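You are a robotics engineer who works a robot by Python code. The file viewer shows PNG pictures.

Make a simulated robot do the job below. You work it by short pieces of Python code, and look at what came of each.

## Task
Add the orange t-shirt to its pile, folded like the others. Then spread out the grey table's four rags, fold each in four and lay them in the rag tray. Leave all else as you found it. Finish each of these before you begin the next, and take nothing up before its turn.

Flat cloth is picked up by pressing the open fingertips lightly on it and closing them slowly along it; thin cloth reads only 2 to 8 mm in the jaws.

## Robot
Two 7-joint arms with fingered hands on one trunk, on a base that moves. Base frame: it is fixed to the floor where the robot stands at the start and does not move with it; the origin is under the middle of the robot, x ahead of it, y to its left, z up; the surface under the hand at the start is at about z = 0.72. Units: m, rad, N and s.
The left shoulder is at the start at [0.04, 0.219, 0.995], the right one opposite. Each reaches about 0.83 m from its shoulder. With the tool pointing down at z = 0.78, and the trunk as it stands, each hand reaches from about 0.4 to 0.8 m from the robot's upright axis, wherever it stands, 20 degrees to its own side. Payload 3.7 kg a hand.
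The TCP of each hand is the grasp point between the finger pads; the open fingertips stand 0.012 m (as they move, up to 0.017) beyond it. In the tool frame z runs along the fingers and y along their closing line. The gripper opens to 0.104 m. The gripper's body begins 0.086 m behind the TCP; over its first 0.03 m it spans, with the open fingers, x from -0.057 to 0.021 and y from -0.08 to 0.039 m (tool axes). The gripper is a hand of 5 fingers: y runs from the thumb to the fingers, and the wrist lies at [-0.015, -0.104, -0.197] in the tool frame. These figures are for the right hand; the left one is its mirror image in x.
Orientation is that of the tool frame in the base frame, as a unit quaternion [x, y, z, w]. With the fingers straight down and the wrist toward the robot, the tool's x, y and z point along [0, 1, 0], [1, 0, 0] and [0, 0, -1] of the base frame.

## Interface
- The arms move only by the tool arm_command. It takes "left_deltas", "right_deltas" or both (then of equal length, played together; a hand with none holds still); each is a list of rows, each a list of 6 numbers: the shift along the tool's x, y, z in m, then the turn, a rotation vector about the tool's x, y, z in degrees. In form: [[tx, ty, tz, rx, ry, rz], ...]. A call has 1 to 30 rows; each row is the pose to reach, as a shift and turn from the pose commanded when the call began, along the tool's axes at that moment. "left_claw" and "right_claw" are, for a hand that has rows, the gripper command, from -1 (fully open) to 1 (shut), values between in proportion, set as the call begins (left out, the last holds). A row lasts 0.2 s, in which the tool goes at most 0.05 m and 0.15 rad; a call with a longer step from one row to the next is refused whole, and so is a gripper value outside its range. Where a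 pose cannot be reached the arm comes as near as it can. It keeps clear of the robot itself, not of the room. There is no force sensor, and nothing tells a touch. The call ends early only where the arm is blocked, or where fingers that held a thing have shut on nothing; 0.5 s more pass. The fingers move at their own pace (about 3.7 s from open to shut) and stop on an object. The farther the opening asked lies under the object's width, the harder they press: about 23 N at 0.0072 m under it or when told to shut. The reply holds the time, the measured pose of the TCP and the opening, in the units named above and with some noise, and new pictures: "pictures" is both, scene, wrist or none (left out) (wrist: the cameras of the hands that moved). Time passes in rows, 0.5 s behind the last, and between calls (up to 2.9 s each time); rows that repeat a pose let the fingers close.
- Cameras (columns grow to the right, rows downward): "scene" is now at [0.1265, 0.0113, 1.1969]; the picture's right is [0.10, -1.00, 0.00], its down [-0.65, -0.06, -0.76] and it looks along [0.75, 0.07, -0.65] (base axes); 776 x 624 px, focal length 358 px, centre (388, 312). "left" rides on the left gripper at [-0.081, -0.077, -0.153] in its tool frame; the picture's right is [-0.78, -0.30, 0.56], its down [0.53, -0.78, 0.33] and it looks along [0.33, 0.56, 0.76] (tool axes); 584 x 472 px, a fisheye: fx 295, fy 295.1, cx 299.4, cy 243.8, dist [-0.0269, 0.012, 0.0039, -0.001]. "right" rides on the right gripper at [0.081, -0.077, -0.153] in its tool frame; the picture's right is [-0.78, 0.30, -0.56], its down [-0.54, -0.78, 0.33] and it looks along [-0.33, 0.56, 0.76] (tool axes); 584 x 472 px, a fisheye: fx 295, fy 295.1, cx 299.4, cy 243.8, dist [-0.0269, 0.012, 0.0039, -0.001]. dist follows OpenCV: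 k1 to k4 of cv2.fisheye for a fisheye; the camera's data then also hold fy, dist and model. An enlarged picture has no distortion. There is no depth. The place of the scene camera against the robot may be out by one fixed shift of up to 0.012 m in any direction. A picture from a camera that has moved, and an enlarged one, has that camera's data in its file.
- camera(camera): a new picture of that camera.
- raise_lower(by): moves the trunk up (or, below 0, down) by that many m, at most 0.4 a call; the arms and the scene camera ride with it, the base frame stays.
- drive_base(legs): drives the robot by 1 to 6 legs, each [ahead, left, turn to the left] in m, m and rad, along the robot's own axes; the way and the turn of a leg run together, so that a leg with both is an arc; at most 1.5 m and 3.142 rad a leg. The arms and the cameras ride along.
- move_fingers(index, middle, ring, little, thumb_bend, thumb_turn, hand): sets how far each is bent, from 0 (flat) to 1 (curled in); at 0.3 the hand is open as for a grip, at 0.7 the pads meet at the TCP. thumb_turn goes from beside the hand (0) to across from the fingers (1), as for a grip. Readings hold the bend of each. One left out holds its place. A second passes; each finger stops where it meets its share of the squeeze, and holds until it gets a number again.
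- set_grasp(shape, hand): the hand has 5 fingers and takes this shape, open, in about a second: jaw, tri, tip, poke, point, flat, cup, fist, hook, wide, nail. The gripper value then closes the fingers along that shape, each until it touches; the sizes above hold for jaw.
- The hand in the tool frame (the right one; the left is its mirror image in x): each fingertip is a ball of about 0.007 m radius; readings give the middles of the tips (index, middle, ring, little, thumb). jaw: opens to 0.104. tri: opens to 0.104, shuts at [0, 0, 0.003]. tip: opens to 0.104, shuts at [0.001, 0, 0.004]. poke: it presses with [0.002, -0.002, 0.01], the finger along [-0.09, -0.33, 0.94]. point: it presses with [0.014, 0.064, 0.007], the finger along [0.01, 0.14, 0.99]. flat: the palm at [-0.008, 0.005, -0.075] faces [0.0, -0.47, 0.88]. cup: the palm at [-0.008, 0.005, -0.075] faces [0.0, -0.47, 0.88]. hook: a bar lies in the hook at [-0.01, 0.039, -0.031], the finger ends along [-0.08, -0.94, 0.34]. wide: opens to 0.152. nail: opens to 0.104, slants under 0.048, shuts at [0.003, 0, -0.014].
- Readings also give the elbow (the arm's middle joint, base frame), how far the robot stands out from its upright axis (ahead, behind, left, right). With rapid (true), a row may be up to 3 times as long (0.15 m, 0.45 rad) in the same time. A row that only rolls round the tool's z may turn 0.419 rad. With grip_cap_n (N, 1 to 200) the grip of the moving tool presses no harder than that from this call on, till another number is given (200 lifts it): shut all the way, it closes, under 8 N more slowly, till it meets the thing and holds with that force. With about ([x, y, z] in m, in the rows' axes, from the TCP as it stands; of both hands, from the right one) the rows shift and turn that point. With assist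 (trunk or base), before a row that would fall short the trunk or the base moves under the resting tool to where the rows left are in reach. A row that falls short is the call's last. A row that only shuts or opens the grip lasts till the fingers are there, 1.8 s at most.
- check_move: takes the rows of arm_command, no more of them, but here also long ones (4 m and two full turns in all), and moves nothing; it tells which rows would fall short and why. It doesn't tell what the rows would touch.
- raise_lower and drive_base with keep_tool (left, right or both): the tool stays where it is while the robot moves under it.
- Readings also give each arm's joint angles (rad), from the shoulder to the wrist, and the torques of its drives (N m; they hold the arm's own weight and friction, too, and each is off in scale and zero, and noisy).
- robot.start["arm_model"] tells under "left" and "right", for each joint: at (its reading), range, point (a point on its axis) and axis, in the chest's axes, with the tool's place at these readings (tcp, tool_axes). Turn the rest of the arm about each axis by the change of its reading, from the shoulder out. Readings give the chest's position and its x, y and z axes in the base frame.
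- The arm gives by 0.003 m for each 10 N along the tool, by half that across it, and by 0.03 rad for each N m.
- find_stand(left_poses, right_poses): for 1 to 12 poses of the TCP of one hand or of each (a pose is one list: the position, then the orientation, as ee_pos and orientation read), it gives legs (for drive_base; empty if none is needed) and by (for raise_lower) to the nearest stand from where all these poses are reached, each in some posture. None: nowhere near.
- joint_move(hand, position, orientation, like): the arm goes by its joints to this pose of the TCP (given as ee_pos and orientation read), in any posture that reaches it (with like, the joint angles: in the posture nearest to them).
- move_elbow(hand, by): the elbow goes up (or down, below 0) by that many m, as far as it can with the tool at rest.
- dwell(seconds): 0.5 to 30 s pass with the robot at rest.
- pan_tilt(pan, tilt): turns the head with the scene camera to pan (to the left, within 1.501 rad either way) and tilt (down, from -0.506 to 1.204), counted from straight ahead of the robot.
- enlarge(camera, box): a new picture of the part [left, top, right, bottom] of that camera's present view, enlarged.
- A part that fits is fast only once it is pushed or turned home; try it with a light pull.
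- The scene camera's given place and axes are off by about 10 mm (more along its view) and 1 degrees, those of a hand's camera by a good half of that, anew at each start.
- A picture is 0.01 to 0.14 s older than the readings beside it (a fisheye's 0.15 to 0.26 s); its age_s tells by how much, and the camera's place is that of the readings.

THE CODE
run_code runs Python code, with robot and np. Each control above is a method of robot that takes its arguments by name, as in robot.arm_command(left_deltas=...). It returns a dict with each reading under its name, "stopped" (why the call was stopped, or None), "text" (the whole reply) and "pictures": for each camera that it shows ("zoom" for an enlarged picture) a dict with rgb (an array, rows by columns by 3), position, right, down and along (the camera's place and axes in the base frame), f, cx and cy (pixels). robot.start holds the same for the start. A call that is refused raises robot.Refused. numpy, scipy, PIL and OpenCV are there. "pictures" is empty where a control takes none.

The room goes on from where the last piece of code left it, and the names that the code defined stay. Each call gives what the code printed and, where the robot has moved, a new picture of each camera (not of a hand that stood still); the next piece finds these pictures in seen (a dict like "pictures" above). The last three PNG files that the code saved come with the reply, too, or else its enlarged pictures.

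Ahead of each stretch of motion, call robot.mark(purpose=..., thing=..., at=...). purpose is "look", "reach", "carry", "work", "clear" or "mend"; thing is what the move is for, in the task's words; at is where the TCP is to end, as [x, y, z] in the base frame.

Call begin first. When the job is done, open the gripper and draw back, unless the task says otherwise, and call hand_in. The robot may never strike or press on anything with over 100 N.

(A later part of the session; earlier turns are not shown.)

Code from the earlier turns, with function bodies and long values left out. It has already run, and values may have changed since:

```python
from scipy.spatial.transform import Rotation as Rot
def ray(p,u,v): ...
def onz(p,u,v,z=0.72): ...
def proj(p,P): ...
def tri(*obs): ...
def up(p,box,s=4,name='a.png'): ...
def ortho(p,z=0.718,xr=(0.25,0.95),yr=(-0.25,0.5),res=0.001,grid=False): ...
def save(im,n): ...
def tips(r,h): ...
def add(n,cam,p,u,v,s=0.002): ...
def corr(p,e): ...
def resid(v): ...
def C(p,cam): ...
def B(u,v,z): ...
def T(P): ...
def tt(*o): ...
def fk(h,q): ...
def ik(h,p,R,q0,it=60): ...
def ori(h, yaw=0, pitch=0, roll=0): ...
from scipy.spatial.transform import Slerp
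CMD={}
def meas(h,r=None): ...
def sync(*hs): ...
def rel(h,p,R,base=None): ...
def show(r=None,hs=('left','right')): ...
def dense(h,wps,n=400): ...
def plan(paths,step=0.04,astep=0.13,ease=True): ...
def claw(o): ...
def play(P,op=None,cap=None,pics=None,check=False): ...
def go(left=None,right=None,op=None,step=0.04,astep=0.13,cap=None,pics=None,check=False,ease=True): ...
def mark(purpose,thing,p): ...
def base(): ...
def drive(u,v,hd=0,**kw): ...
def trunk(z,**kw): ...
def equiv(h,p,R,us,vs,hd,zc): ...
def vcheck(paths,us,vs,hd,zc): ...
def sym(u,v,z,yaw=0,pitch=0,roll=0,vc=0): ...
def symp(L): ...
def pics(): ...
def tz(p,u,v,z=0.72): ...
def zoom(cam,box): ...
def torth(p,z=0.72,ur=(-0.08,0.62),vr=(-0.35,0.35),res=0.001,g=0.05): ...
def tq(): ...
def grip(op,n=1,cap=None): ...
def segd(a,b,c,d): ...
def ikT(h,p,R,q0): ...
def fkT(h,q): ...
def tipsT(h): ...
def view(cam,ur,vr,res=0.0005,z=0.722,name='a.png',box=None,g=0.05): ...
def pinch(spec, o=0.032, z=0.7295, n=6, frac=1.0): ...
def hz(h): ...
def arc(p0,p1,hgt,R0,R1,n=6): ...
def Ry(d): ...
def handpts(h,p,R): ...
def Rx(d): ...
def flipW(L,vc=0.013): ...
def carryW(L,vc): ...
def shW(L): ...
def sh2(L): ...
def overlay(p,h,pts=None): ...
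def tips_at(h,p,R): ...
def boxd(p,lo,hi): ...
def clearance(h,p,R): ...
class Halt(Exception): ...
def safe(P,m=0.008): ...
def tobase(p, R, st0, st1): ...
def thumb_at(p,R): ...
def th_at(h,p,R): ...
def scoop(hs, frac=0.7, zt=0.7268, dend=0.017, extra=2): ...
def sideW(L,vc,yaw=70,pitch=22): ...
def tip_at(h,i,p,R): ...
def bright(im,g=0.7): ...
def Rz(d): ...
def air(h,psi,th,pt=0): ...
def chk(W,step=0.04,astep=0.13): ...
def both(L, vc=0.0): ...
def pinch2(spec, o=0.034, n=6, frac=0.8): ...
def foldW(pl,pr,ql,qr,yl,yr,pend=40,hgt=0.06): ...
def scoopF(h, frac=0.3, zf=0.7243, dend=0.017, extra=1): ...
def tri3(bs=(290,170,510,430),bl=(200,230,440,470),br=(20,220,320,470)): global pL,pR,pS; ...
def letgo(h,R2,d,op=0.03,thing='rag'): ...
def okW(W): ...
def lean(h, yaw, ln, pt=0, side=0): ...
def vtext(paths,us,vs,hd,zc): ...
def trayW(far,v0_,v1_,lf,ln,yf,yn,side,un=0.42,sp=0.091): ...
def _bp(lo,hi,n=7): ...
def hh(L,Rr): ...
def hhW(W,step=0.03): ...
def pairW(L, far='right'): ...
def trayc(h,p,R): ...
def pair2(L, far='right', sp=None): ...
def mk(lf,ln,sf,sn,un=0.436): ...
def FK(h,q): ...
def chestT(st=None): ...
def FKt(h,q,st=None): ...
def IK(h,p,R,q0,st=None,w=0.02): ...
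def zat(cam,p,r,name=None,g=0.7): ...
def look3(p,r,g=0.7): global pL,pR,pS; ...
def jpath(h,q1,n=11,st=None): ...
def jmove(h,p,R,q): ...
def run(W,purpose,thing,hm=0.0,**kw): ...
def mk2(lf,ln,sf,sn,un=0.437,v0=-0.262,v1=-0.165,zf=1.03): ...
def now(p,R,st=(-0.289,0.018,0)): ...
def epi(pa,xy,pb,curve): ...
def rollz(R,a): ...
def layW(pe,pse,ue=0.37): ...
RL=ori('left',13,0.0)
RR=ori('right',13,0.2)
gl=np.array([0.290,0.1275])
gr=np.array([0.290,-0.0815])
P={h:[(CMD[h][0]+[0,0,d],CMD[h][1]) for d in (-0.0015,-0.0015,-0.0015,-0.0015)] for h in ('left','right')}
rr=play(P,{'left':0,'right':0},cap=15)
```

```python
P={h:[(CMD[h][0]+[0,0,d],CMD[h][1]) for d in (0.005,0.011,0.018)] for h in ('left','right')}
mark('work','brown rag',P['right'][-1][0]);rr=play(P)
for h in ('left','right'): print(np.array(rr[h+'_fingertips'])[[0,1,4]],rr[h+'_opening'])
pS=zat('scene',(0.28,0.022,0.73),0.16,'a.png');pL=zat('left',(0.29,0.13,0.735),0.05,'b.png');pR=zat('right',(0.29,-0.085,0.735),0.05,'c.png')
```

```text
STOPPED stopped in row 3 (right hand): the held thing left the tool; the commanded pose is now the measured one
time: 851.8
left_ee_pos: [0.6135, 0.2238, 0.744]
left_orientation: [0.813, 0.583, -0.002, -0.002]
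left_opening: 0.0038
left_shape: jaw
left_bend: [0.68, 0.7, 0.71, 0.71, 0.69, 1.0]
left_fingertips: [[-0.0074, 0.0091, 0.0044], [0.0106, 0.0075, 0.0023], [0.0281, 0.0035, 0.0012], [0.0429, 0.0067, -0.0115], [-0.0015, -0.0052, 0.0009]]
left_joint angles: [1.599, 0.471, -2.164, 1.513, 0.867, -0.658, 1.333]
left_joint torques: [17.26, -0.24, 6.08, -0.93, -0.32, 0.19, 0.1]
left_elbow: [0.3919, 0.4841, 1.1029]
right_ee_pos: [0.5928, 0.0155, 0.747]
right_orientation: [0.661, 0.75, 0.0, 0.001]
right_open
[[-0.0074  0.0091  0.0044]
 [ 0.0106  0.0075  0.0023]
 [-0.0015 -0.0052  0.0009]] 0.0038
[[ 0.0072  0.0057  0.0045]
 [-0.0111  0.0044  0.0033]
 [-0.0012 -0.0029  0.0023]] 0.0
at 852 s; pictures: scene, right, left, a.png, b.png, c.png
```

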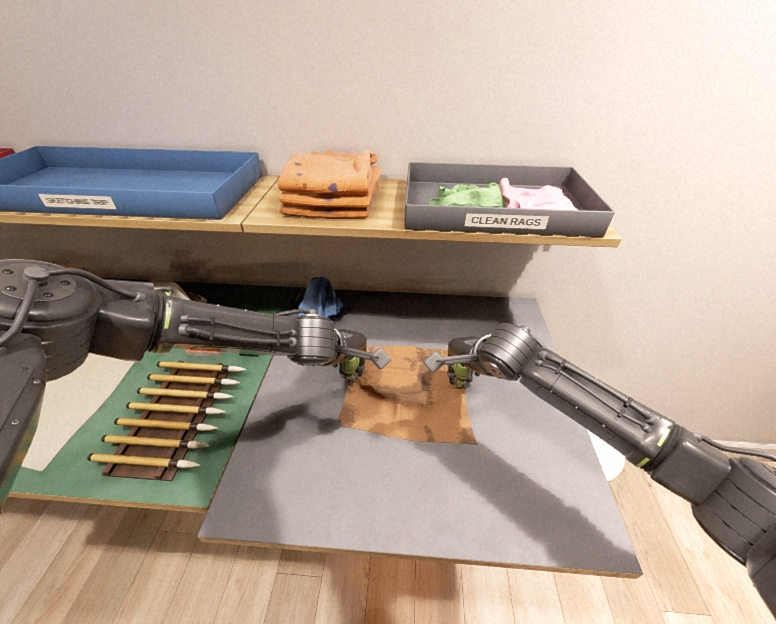

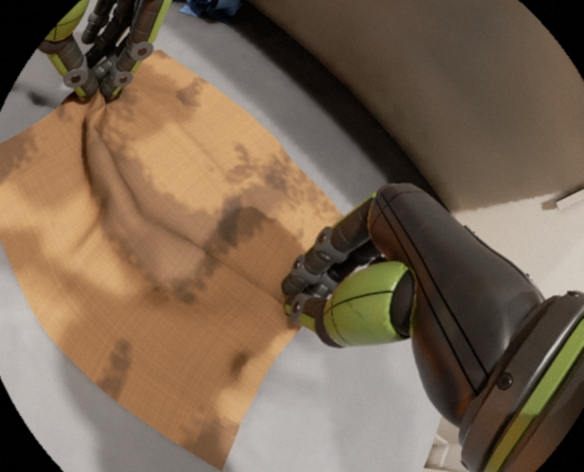

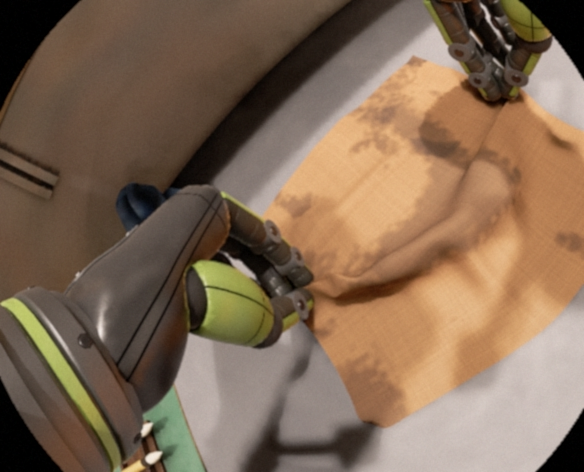

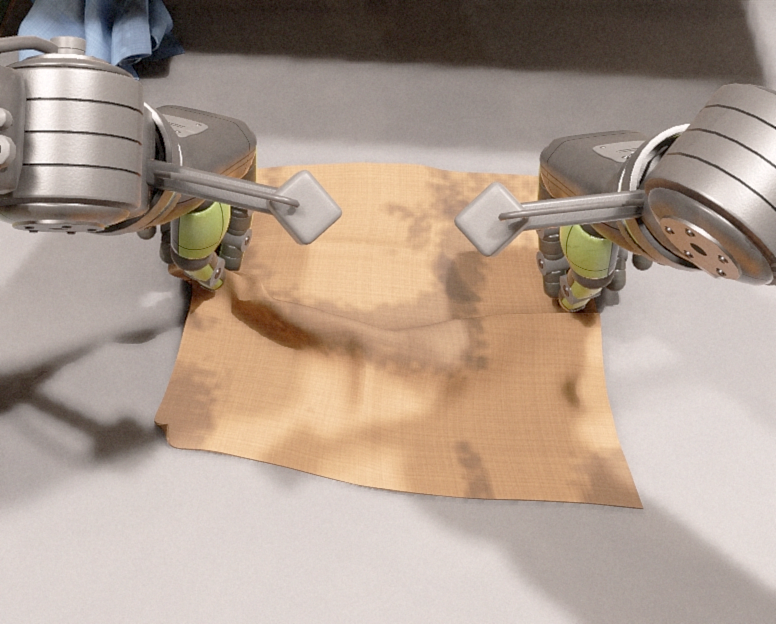

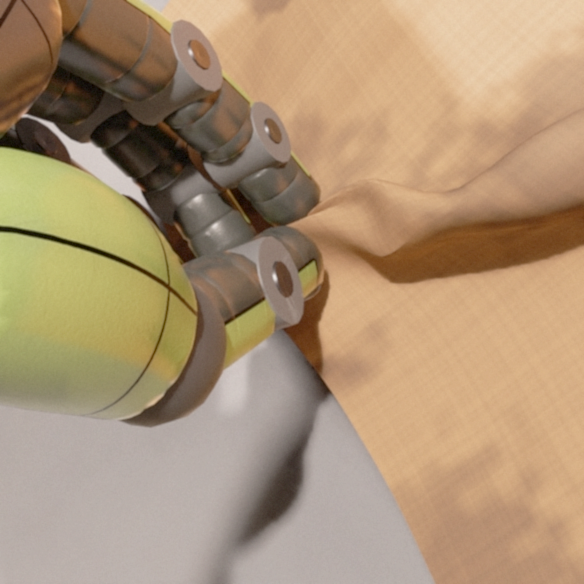

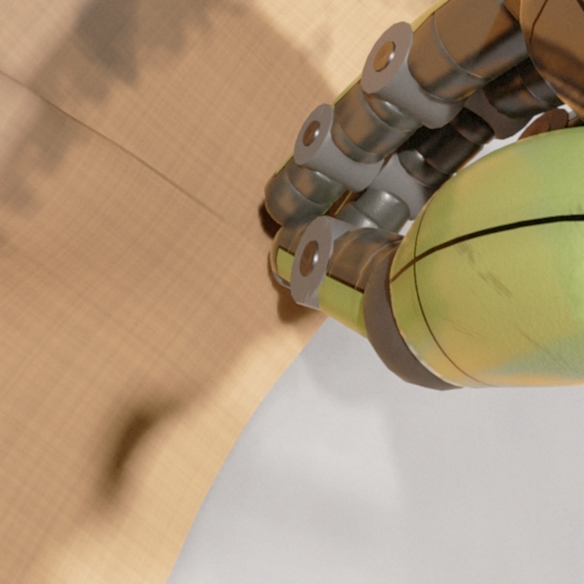

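```python
print('NR',tz(pS,643,508,0.722),'NL',tz(pS,155,423,0.722),tz(pS,170,446,0.722))
pl=C(robot.camera(camera='left')['pictures']['left'],'left')
z=zat('left',(0.30,-0.09,0.725),0.15,'b.png');pL=z
print(CMD['left'][0],CMD['right'][0])
```

```text
NR [ 0.1746 -0.1116  0.722 ] NL [0.2044 0.145  0.722 ] [0.1913 0.1346 0.722 ]
[0.2904 0.1273 0.744 ] [ 0.2913 -0.082   0.747 ]
at 852 s; pictures: b.png
```

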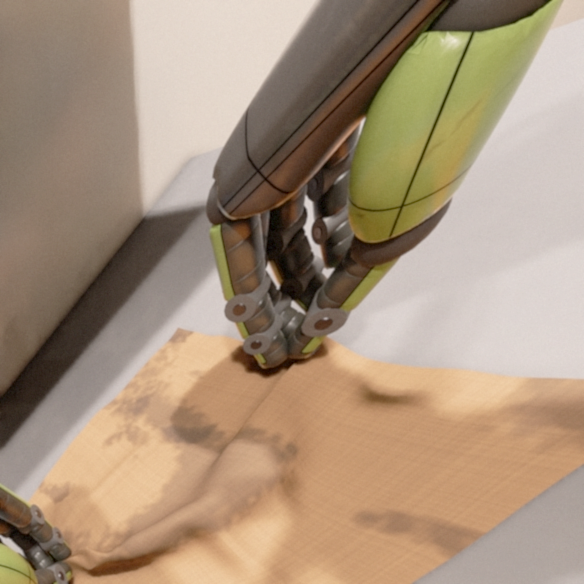

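```python
print('FR',tz(pL,178,329,0.722))
for xy in [(325,337),(370,361),(440,371),(520,377)]:
    print(xy,epi(pL,xy,pS,[(598,305),(600,330),(603,380),(615,430),(643,508)]))
print('crease',epi(pL,(270,395),pS,[(470,317),(520,313),(560,313)]),epi(pL,(245,425),pS,[(430,322),(470,317),(520,313),(560,313)]))
```

```text
FR [ 0.4013 -0.0875  0.722 ]
(325, 337) (array([ 0.2911, -0.0994,  0.7245]), np.float64(0.0002), array([599., 318.]))
(370, 361) (array([ 0.265 , -0.101 ,  0.7118]), np.float64(0.0002), array([602., 369.]))
(440, 371) (array([ 0.2365, -0.1028,  0.7121]), np.float64(0.0), array([611., 412.]))
(520, 377) (array([ 0.2128, -0.1073,  0.7113]), np.float64(0.0003), array([623., 452.]))
crease (array([ 0.282 , -0.0483,  0.7348]), np.float64(0.0002), array([513., 314.])) (array([ 0.2782, -0.026 ,  0.735 ]), np.float64(0.0001), array([474., 317.]))
at 852 s; pictures: none, as the robot has not moved
```

```python
RR=ori('right',13,1.3);gr=np.array([0.289,-0.0825])
P={'right':[(np.r_[gr,z],RR) for z in (0.749,0.751,0.751,0.751,0.749,0.745,0.738,0.7325,0.7298)]}
mark('mend','brown rag',P['right'][-1][0]);rr=play(P,{'right':0.046})
print(np.round((meas('right')[0]-CMD['right'][0])*1000,1));print(tipsT('right'))
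pS=zat('scene',(0.28,-0.06,0.73),0.1,'a.png');pL=zat('left',(0.29,-0.085,0.735),0.07,'b.png');pR=zat('right',(0.29,-0.085,0.735),0.05,'c.png')
```

```text
[ 0.5 -0.5  2.8]
[[ 0.3182 -0.0708  0.7295]
 [ 0.3214 -0.0868  0.729 ]
 [ 0.3242 -0.1039  0.7333]
 [ 0.3302 -0.1179  0.7452]
 [ 0.2594 -0.0899  0.7293]]
at 854 s; pictures: scene, right, a.png, b.png, c.png
```

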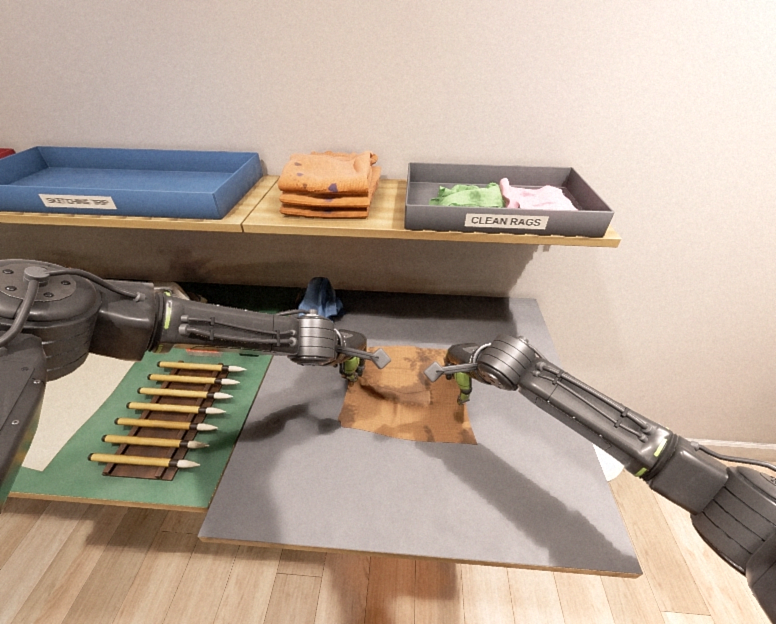

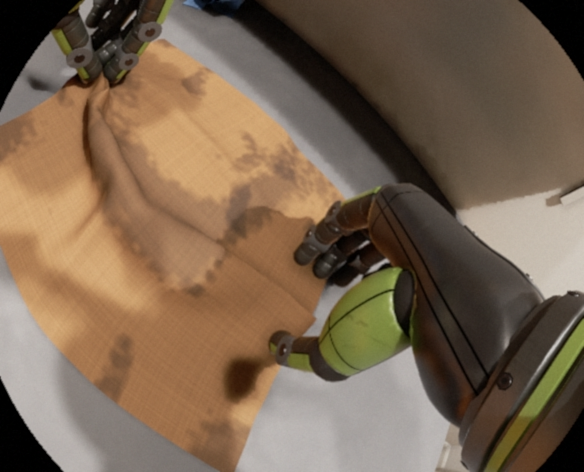

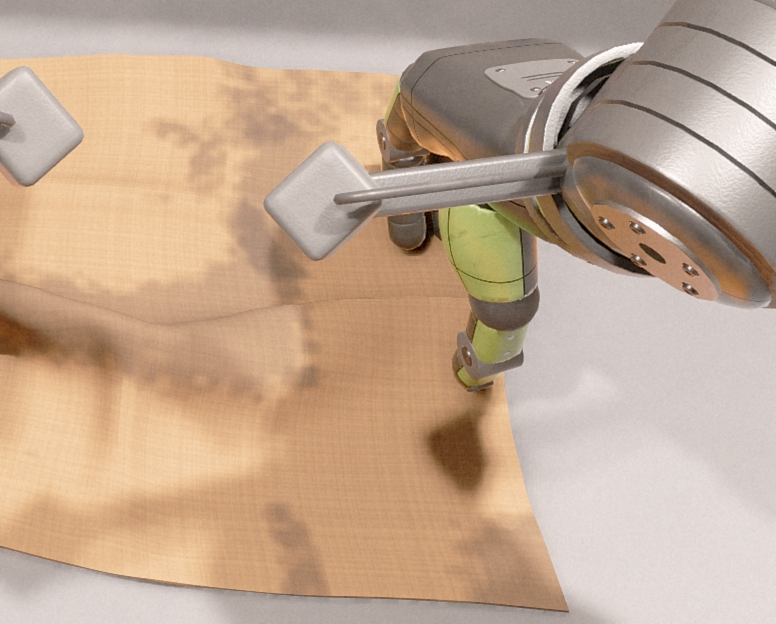

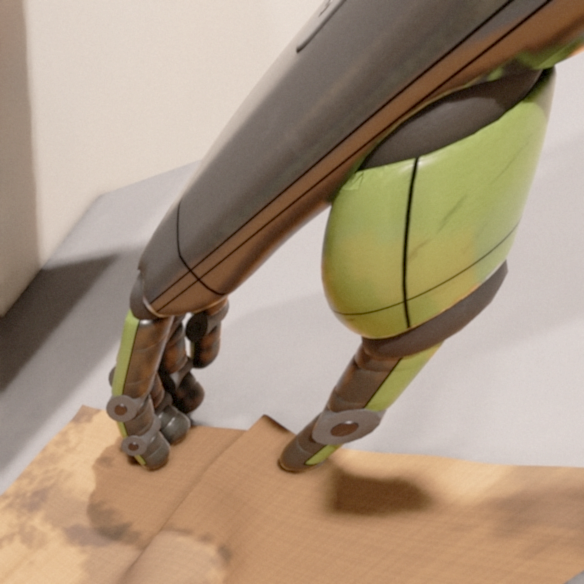

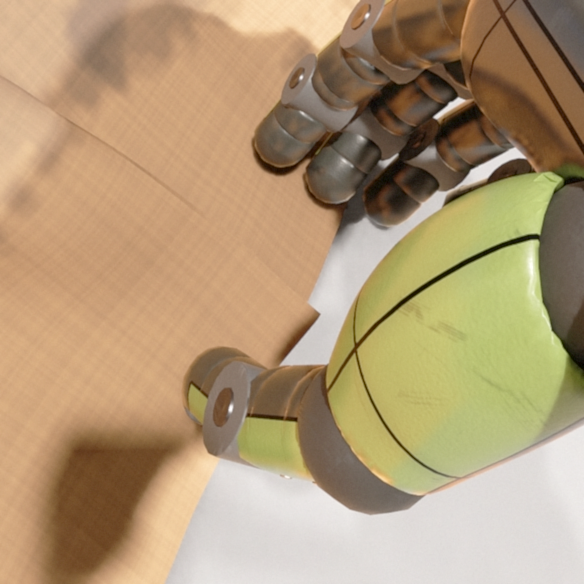

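```python
P={'right':[(np.r_[gr,z],RR) for z in (0.7304,0.7306,0.7306,0.7306,0.7306,0.7303,0.7300,0.7300,0.7300)]}
rr=play(P,{'right':0},cap=15)
print(np.round((meas('right')[0]-CMD['right'][0])*1000,1));print(np.array(rr['right_fingertips'])[[0,1,4]],rr['right_opening'])
pS=zat('scene',(0.28,0.022,0.73),0.16,'a.png');pL=zat('left',(0.29,-0.085,0.735),0.07,'b.png');pR=zat('right',(0.29,-0.085,0.735),0.05,'c.png')
```

```text
[ 0.2 -0.   2.6]
[[ 0.0032  0.0038  0.0045]
 [-0.0118 -0.0003  0.0039]
 [-0.0014 -0.0084  0.0029]] 0.0
at 858 s; pictures: scene, right, a.png, b.png, c.png
```

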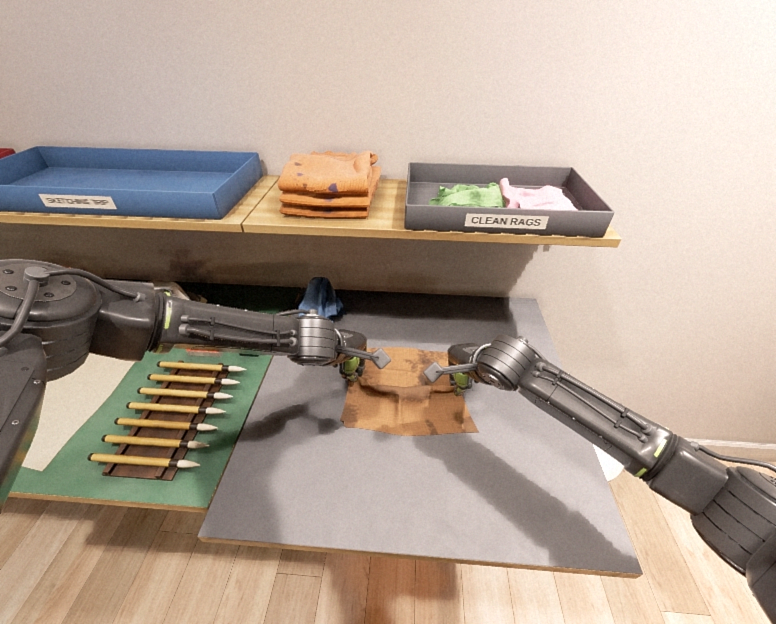

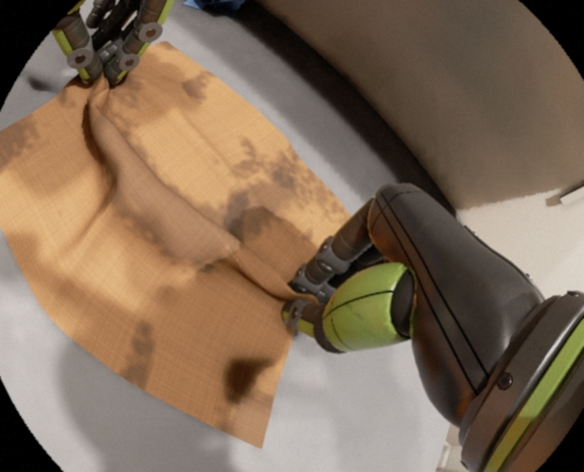

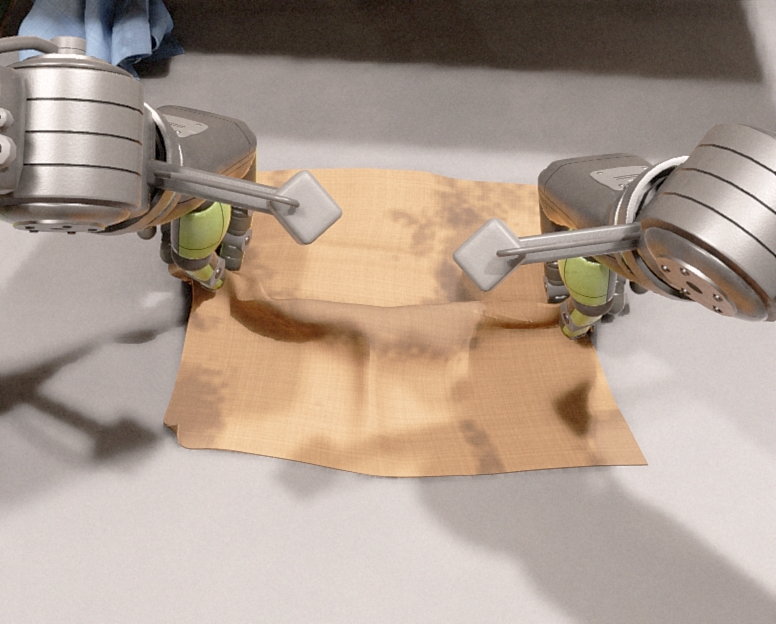

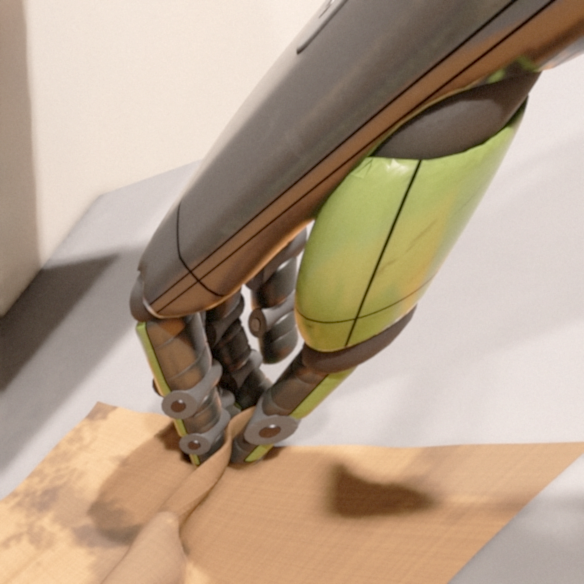

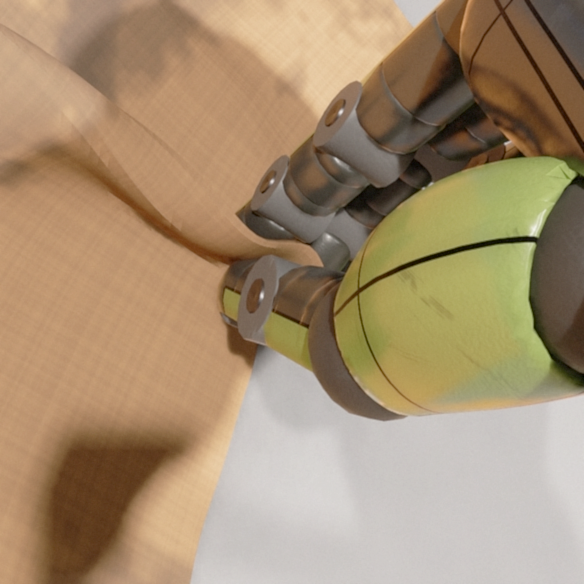

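```python
VC=0.0224
W=both([(0.289,.1052,0.775,-13,3,4),(0.284,.106,0.82,-13,7,11),(0.275,.1065,0.853,-13,9,16)],VC)
print(hhW(W))
rr=run(W,'work','brown rag',step=0.022,hm=0.004)
for h in ('left','right'): print(np.array(rr[h+'_fingertips'])[[0,1,4],1],rr[h+'_opening'])
look3((0.275,0.022,0.78),0.14)
```

```text
[0.017 0.032 0.053 0.069 0.074]
[ 0.0091  0.006  -0.0042] 0.0035
[ 0.0038 -0.0003 -0.0084] 0.0
at 861 s; pictures: scene, right, left, a.png, b.png, c.png
```

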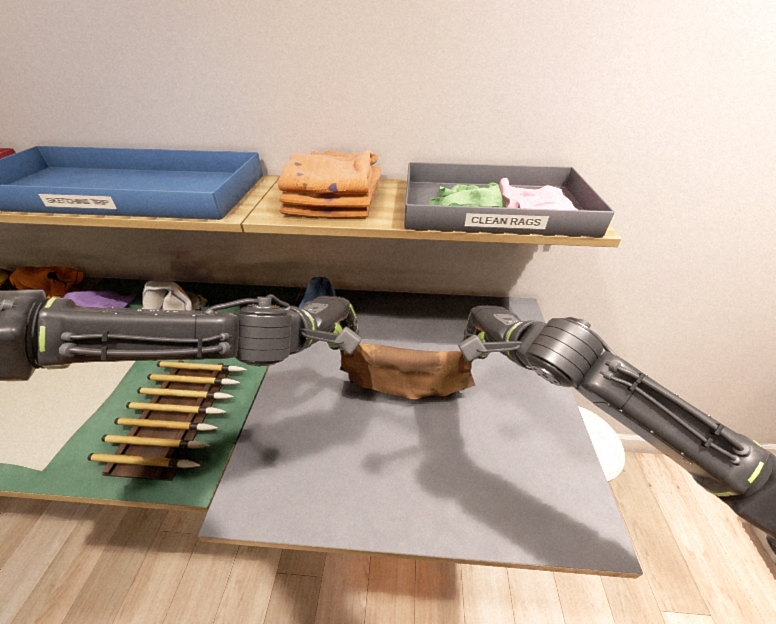

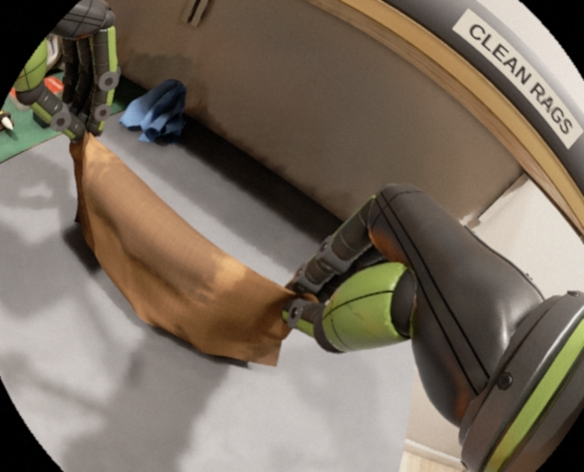

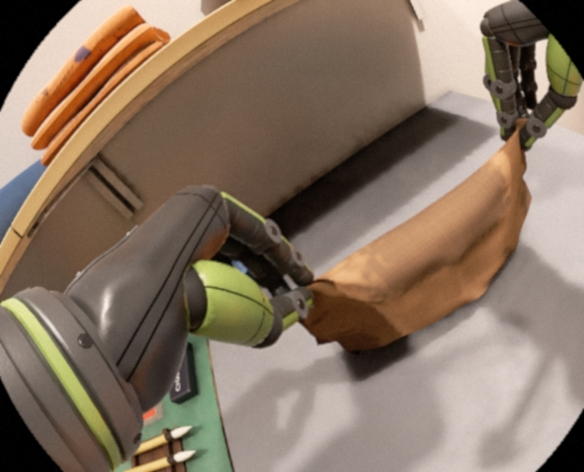

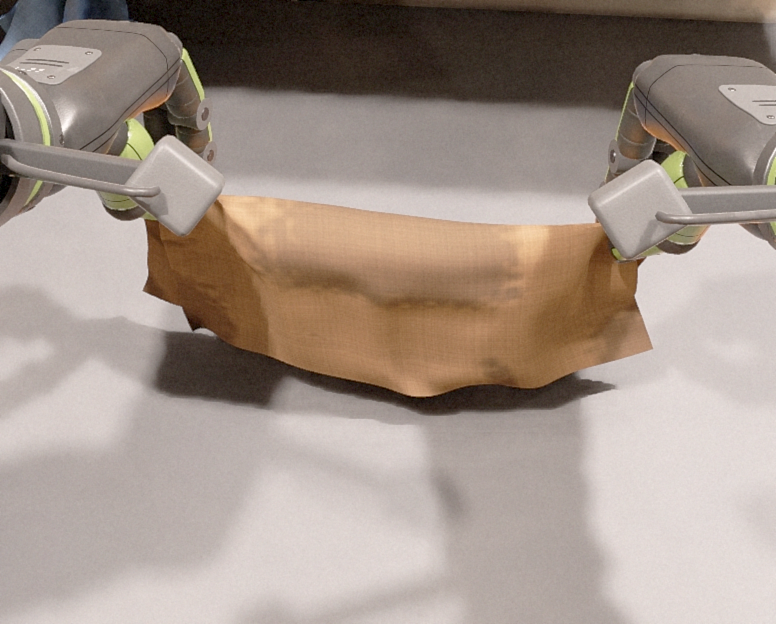

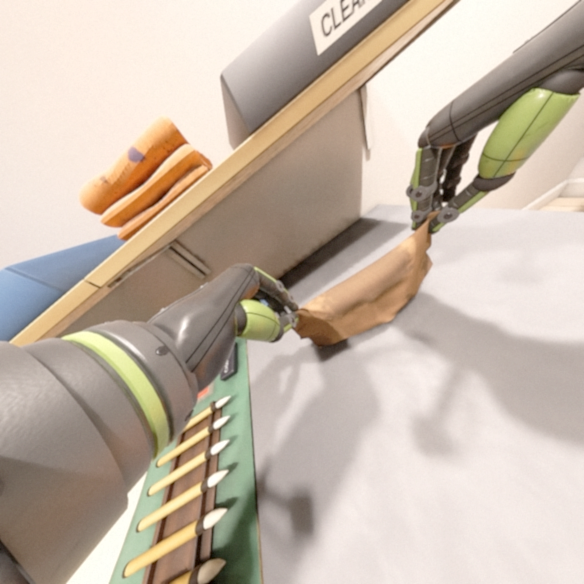

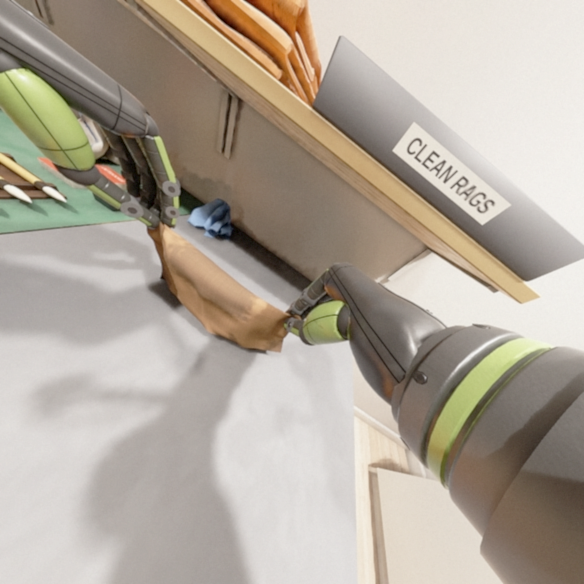

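```python
look3((0.28,0.12,0.76),0.06)
print('NR',tt((C(seen['scene'],'scene'),474,387),(C(seen['right'],'right'),277,365)))
```

```text
NR (array([ 0.2924, -0.1181,  0.7351]), array([0.0022, 0.0022]))
at 862 s; pictures: a.png, b.png, c.png
```

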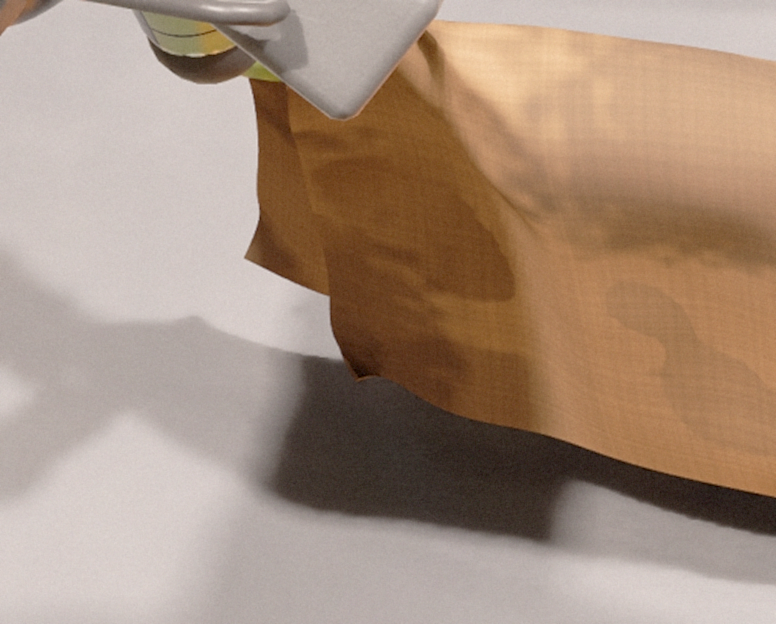

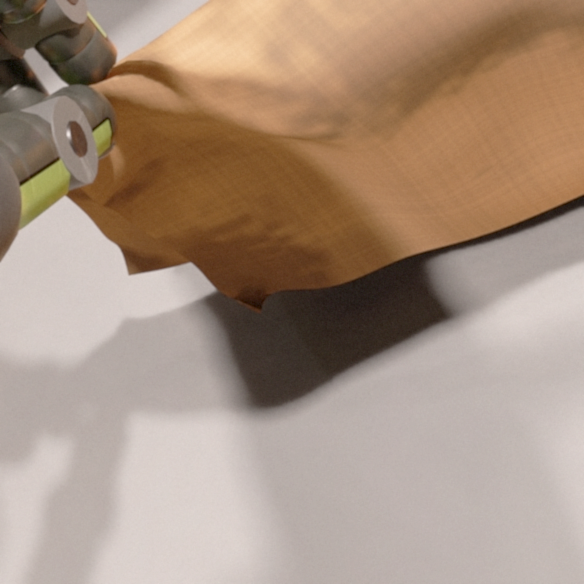

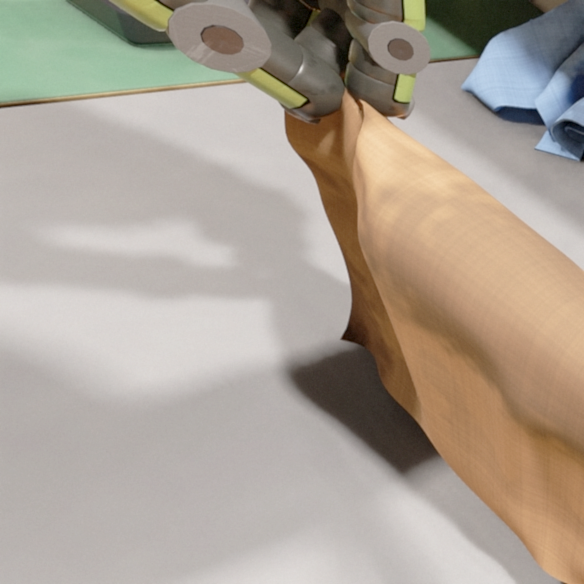

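```python
print('far half L',tt((pS,245,258),(pL,129,274)))
print('near half L',tt((pS,358,379),(pL,262,311)),tt((pS,358,379),(pR,342,339)))
print('near edge',epi(pS,(550,437),pL,[(330,288),(420,254),(500,230),(584,195)]),epi(pS,(770,496),pL,[(330,288),(420,254),(500,230),(584,195)]))
```

```text
far half L (array([0.2946, 0.1556, 0.7606]), array([0.0008, 0.0008]))
near half L (array([0.2651, 0.1266, 0.7578]), array([0.0011, 0.0011])) (array([0.273 , 0.1272, 0.7479]), array([0., 0.]))
near edge (array([0.256 , 0.0833, 0.754 ]), np.float64(0.0), array([426., 252.])) (array([0.2556, 0.0379, 0.7362]), np.float64(0.0024), array([584., 195.]))
at 862 s; pictures: none, as the robot has not moved
```

```python
W=both([(0.293,.1065,0.857,-13,9,15),(0.255,.1065,0.842,-13,9,19),(0.215,.1065,0.815,-13,9,24),(0.18,.1065,0.78,-13,8,29),(0.155,.1065,0.745,-13,6,33)],VC)
print(hhW(W).min());chk(W)
rr=run(W,'work','brown rag',step=0.02,hm=0.004)
for h in ('left','right'): print(np.array(rr[h+'_fingertips'])[[0,1,4],1],rr[h+'_opening'])
look3((0.21,0.022,0.73),0.14)
```

```text
0.066
6 True every row is in reach | left 
[ 0.0097  0.006  -0.0042] 0.0032
[ 0.0038 -0.0003 -0.0084] 0.0
at 865 s; pictures: scene, right, left, a.png, b.png, c.png
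```

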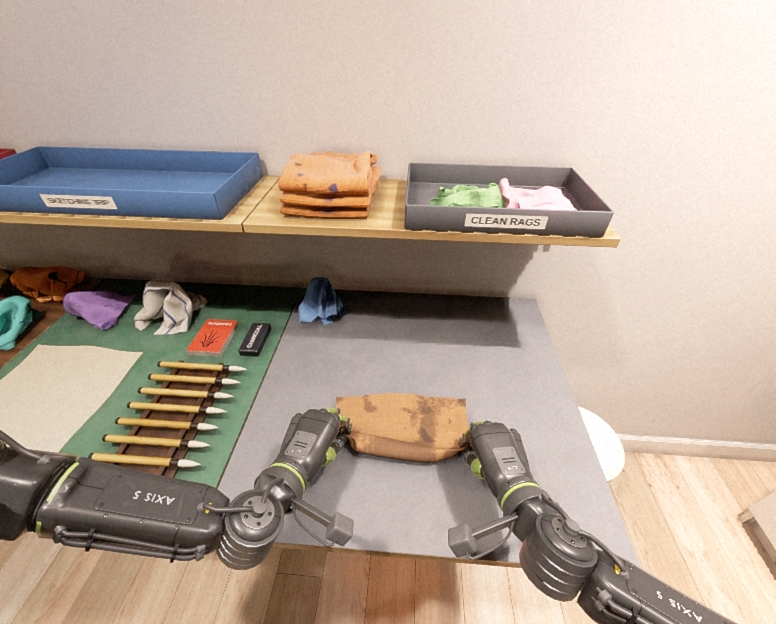

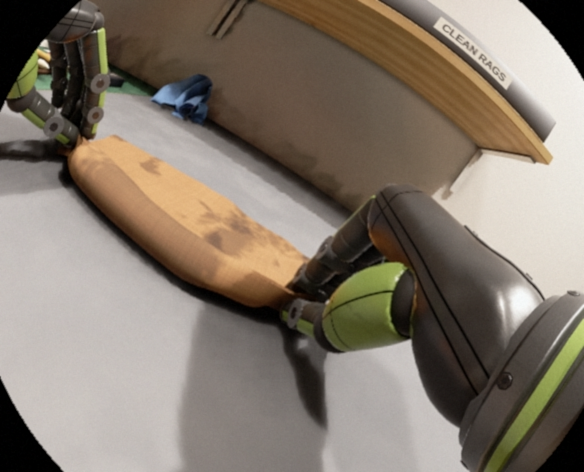

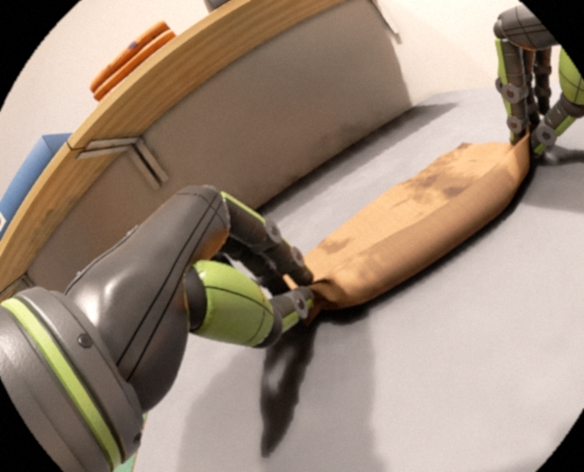

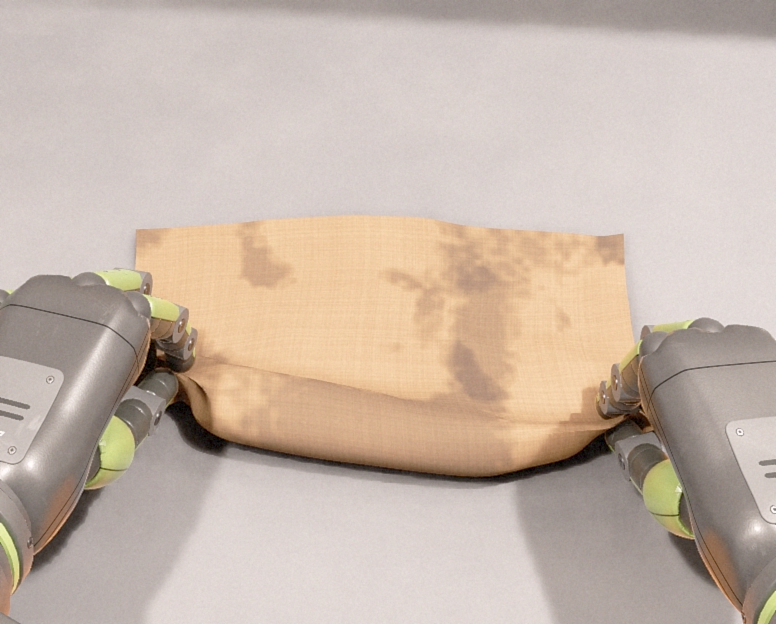

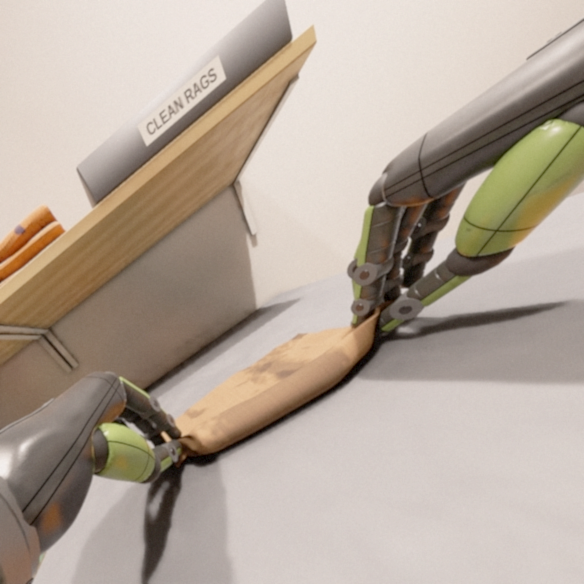

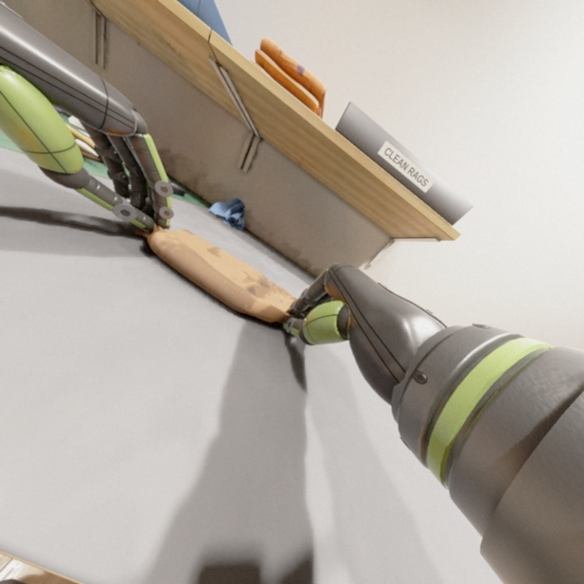

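```python
for n,xy,z in [('FL',(137,229),0.724),('FM',(370,215),0.724),('FR',(624,234),0.724),('crease',(400,472),0.73),('crease',(480,477),0.73),('crease',(230,440),0.73)]: print(n,tz(pS,*xy,z))
pL=zat('left',(0.19,-0.07,0.73),0.07,'b.png');pR=zat('right',(0.19,0.11,0.73),0.07,'c.png')
pS2=zat('scene',(0.17,0.11,0.73),0.06,'a.png')
```

```text
FL [0.2545 0.157  0.724 ]
FM [0.273  0.0348 0.724 ]
FR [ 0.2711 -0.0995  0.724 ]
crease [0.129  0.0142 0.73  ]
crease [ 0.1294 -0.0216  0.73  ]
crease [0.1383 0.0922 0.73  ]
at 865 s; pictures: b.png, c.png, a.png
```

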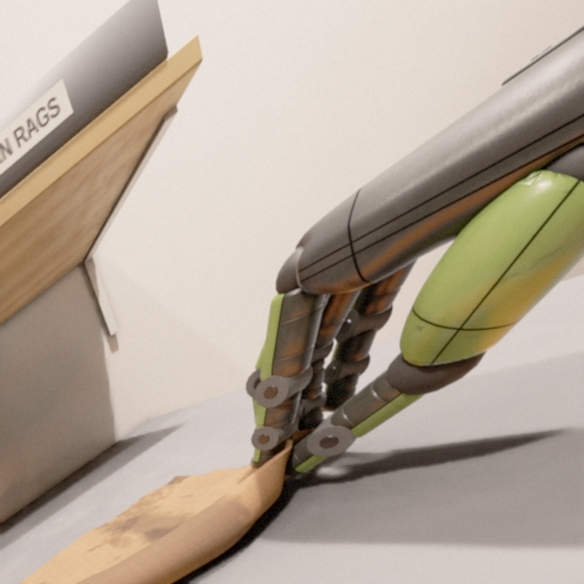

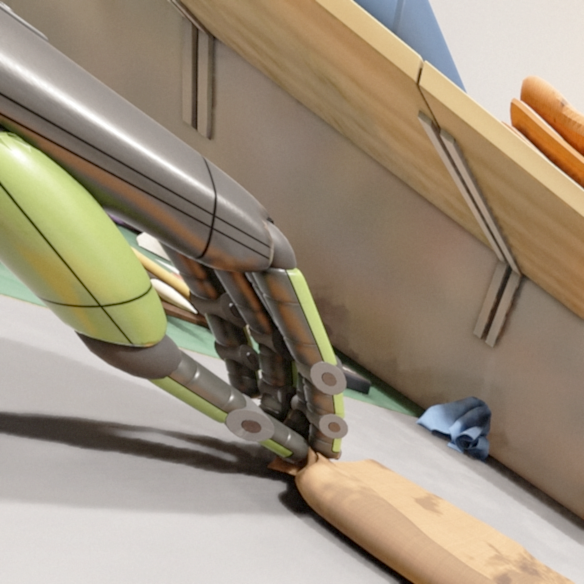

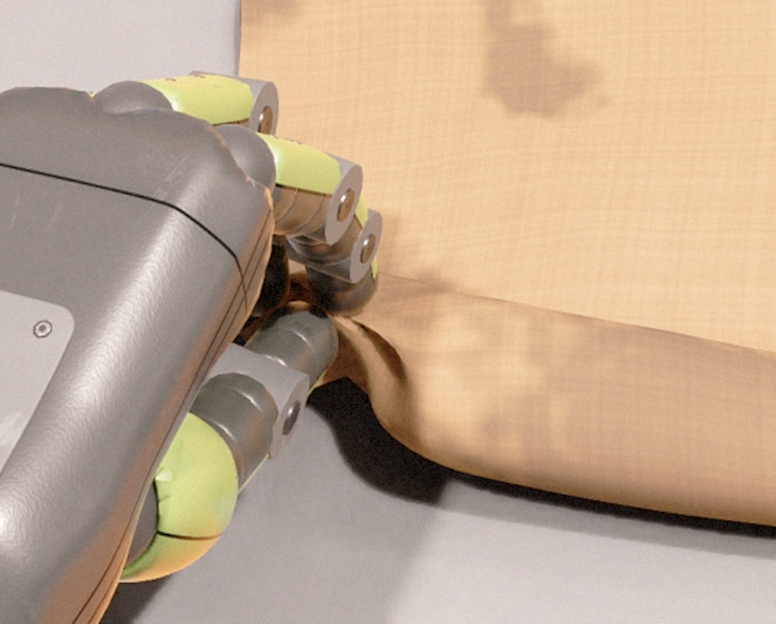

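```python
W=both([(0.14,.107,0.748,-13,6,34),(0.126,.107,0.745,-13,6,35)],VC)
chk(W)
rr=run(W,'work','brown rag',step=0.008,hm=0.004)
for h in ('left','right'): print(np.array(rr[h+'_fingertips'])[[0,1,4],1],rr[h+'_opening'],rr[h+'_joint angles'])
pS=zat('scene',(0.18,0.022,0.73),0.14,'a.png')
```

```text
1 True every row is in reach | left 
[ 0.0097  0.006  -0.0042] 0.0032 [0.993, 0.852, -2.016, 2.166, -0.677, -1.244, 2.026]
[ 0.0038 -0.0003 -0.0084] 0.0 [0.106, 0.749, -0.967, 2.164, -0.665, -0.857, 1.405]
at 867 s; pictures: scene, right, left, a.png
```

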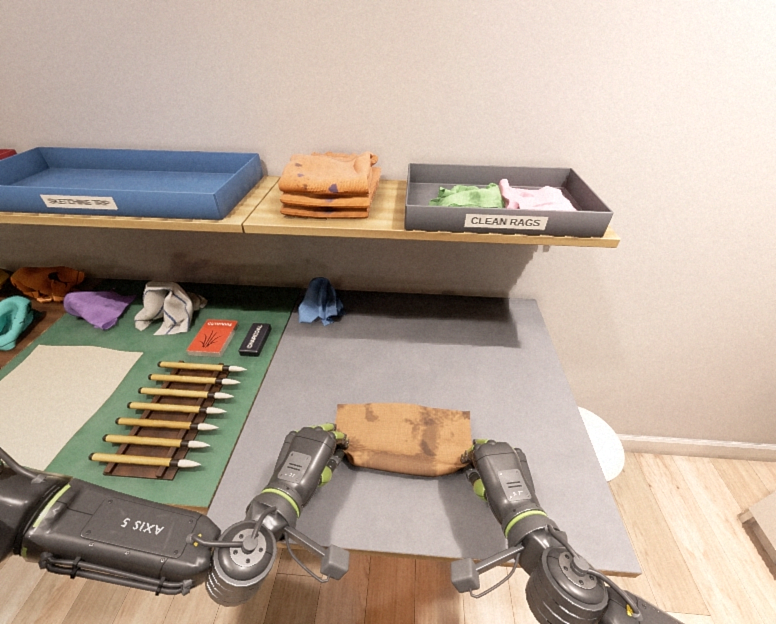

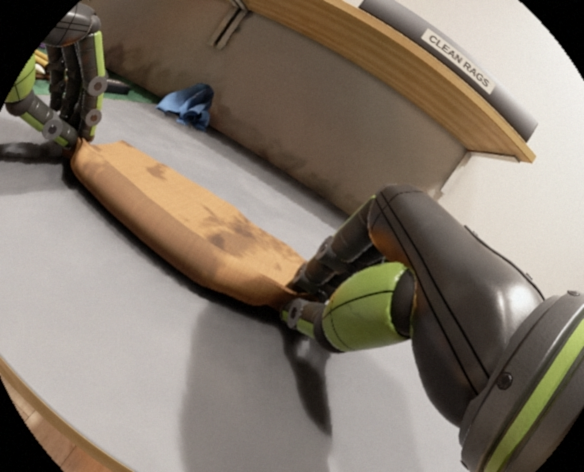

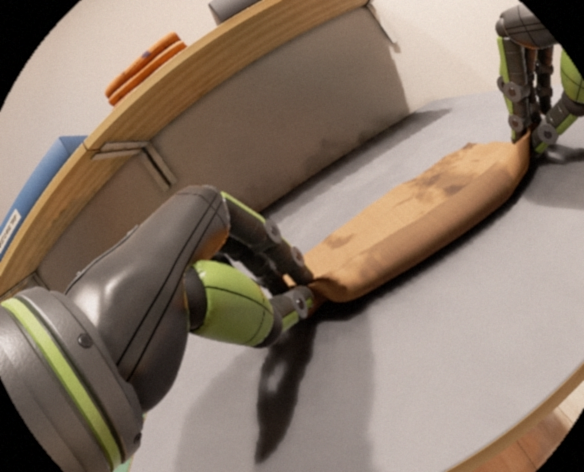

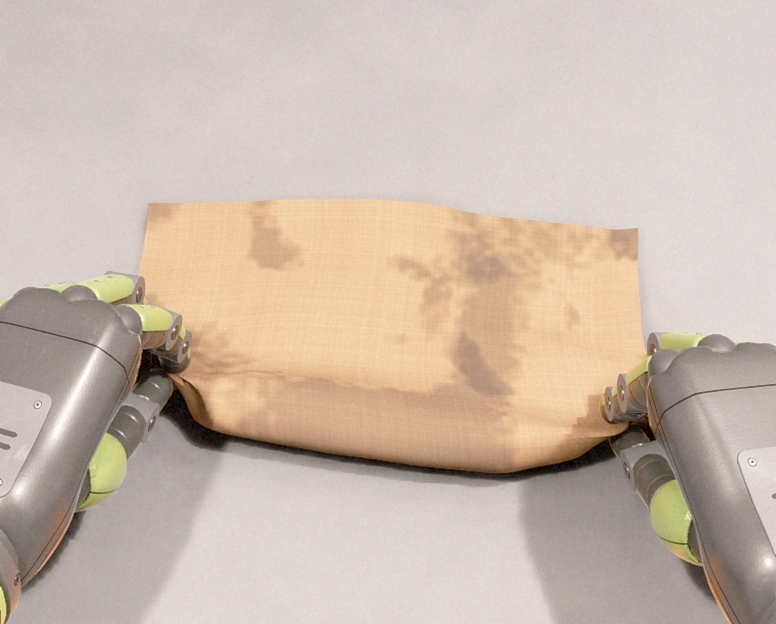

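```python
for n,xy,z in [('FL',(148,203),0.724),('FM',(370,198),0.724),('FR',(638,228),0.724),('crease',(400,464),0.73),('crease',(500,472),0.73),('crease',(230,434),0.73)]: print(n,tz(pS,*xy,z))
P={}
for h,s in (('left',1),('right',-1)):
    p,R=CMD[h]
    rows=[(-0.001,0,0,33),(-0.006,0,-0.001,29),(-0.014,0,-0.003,24),(-0.023,0.001,-0.004,19),(-0.032,0.002,-0.005,14),(-0.040,0.004,-0.003,10),(-0.042,0.007,0.012,8),(-0.034,0.012,0.035,8)]
    P[h]=[(p+[a,s*b,c],air(h,-13,6+i*0.5,pt)) for i,(a,b,c,pt) in enumerate(rows)]
print(safe(P,0.004),min(hh(a,b) for a,b in zip(P['left'],P['right'])));r=play(P,check=True)
if 'every row' in r['text']:
    mark('clear','brown rag',P['right'][-1][0]);rr=play(P,{'left':0.03,'right':0.03})
    pS=zat('scene',(0.17,0.022,0.73),0.14,'a.png')
```

```text
FL [0.2386 0.1517 0.724 ]
FM [0.2507 0.0348 0.724 ]
FR [ 0.2429 -0.1055  0.724 ]
crease [0.1068 0.0141 0.73  ]
crease [ 0.1065 -0.0302  0.73  ]
crease [0.1146 0.0913 0.73  ]
True 0.06697737855230551
8 rows: every row is in reach
left fingertips at the last pose, as now bent (base frame): [[0.425, 0.248, 0.778], [0.427, 0.266, 0.776], [0.429, 0.283, 0.775], [0.435, 0.298, 0.785], [0.413, 0.257, 0.779]]
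right fingertips at the last pose, as now bent (base frame): [[0.397, 0.026, 0.777], [0.395, 0.012, 0.774], [0.396, -0.005, 0.774], [0.398, -0.021, 0.785], [0.384, 0.02, 0.776]]
at 869 s; pictures: scene, right, left, a.png
```

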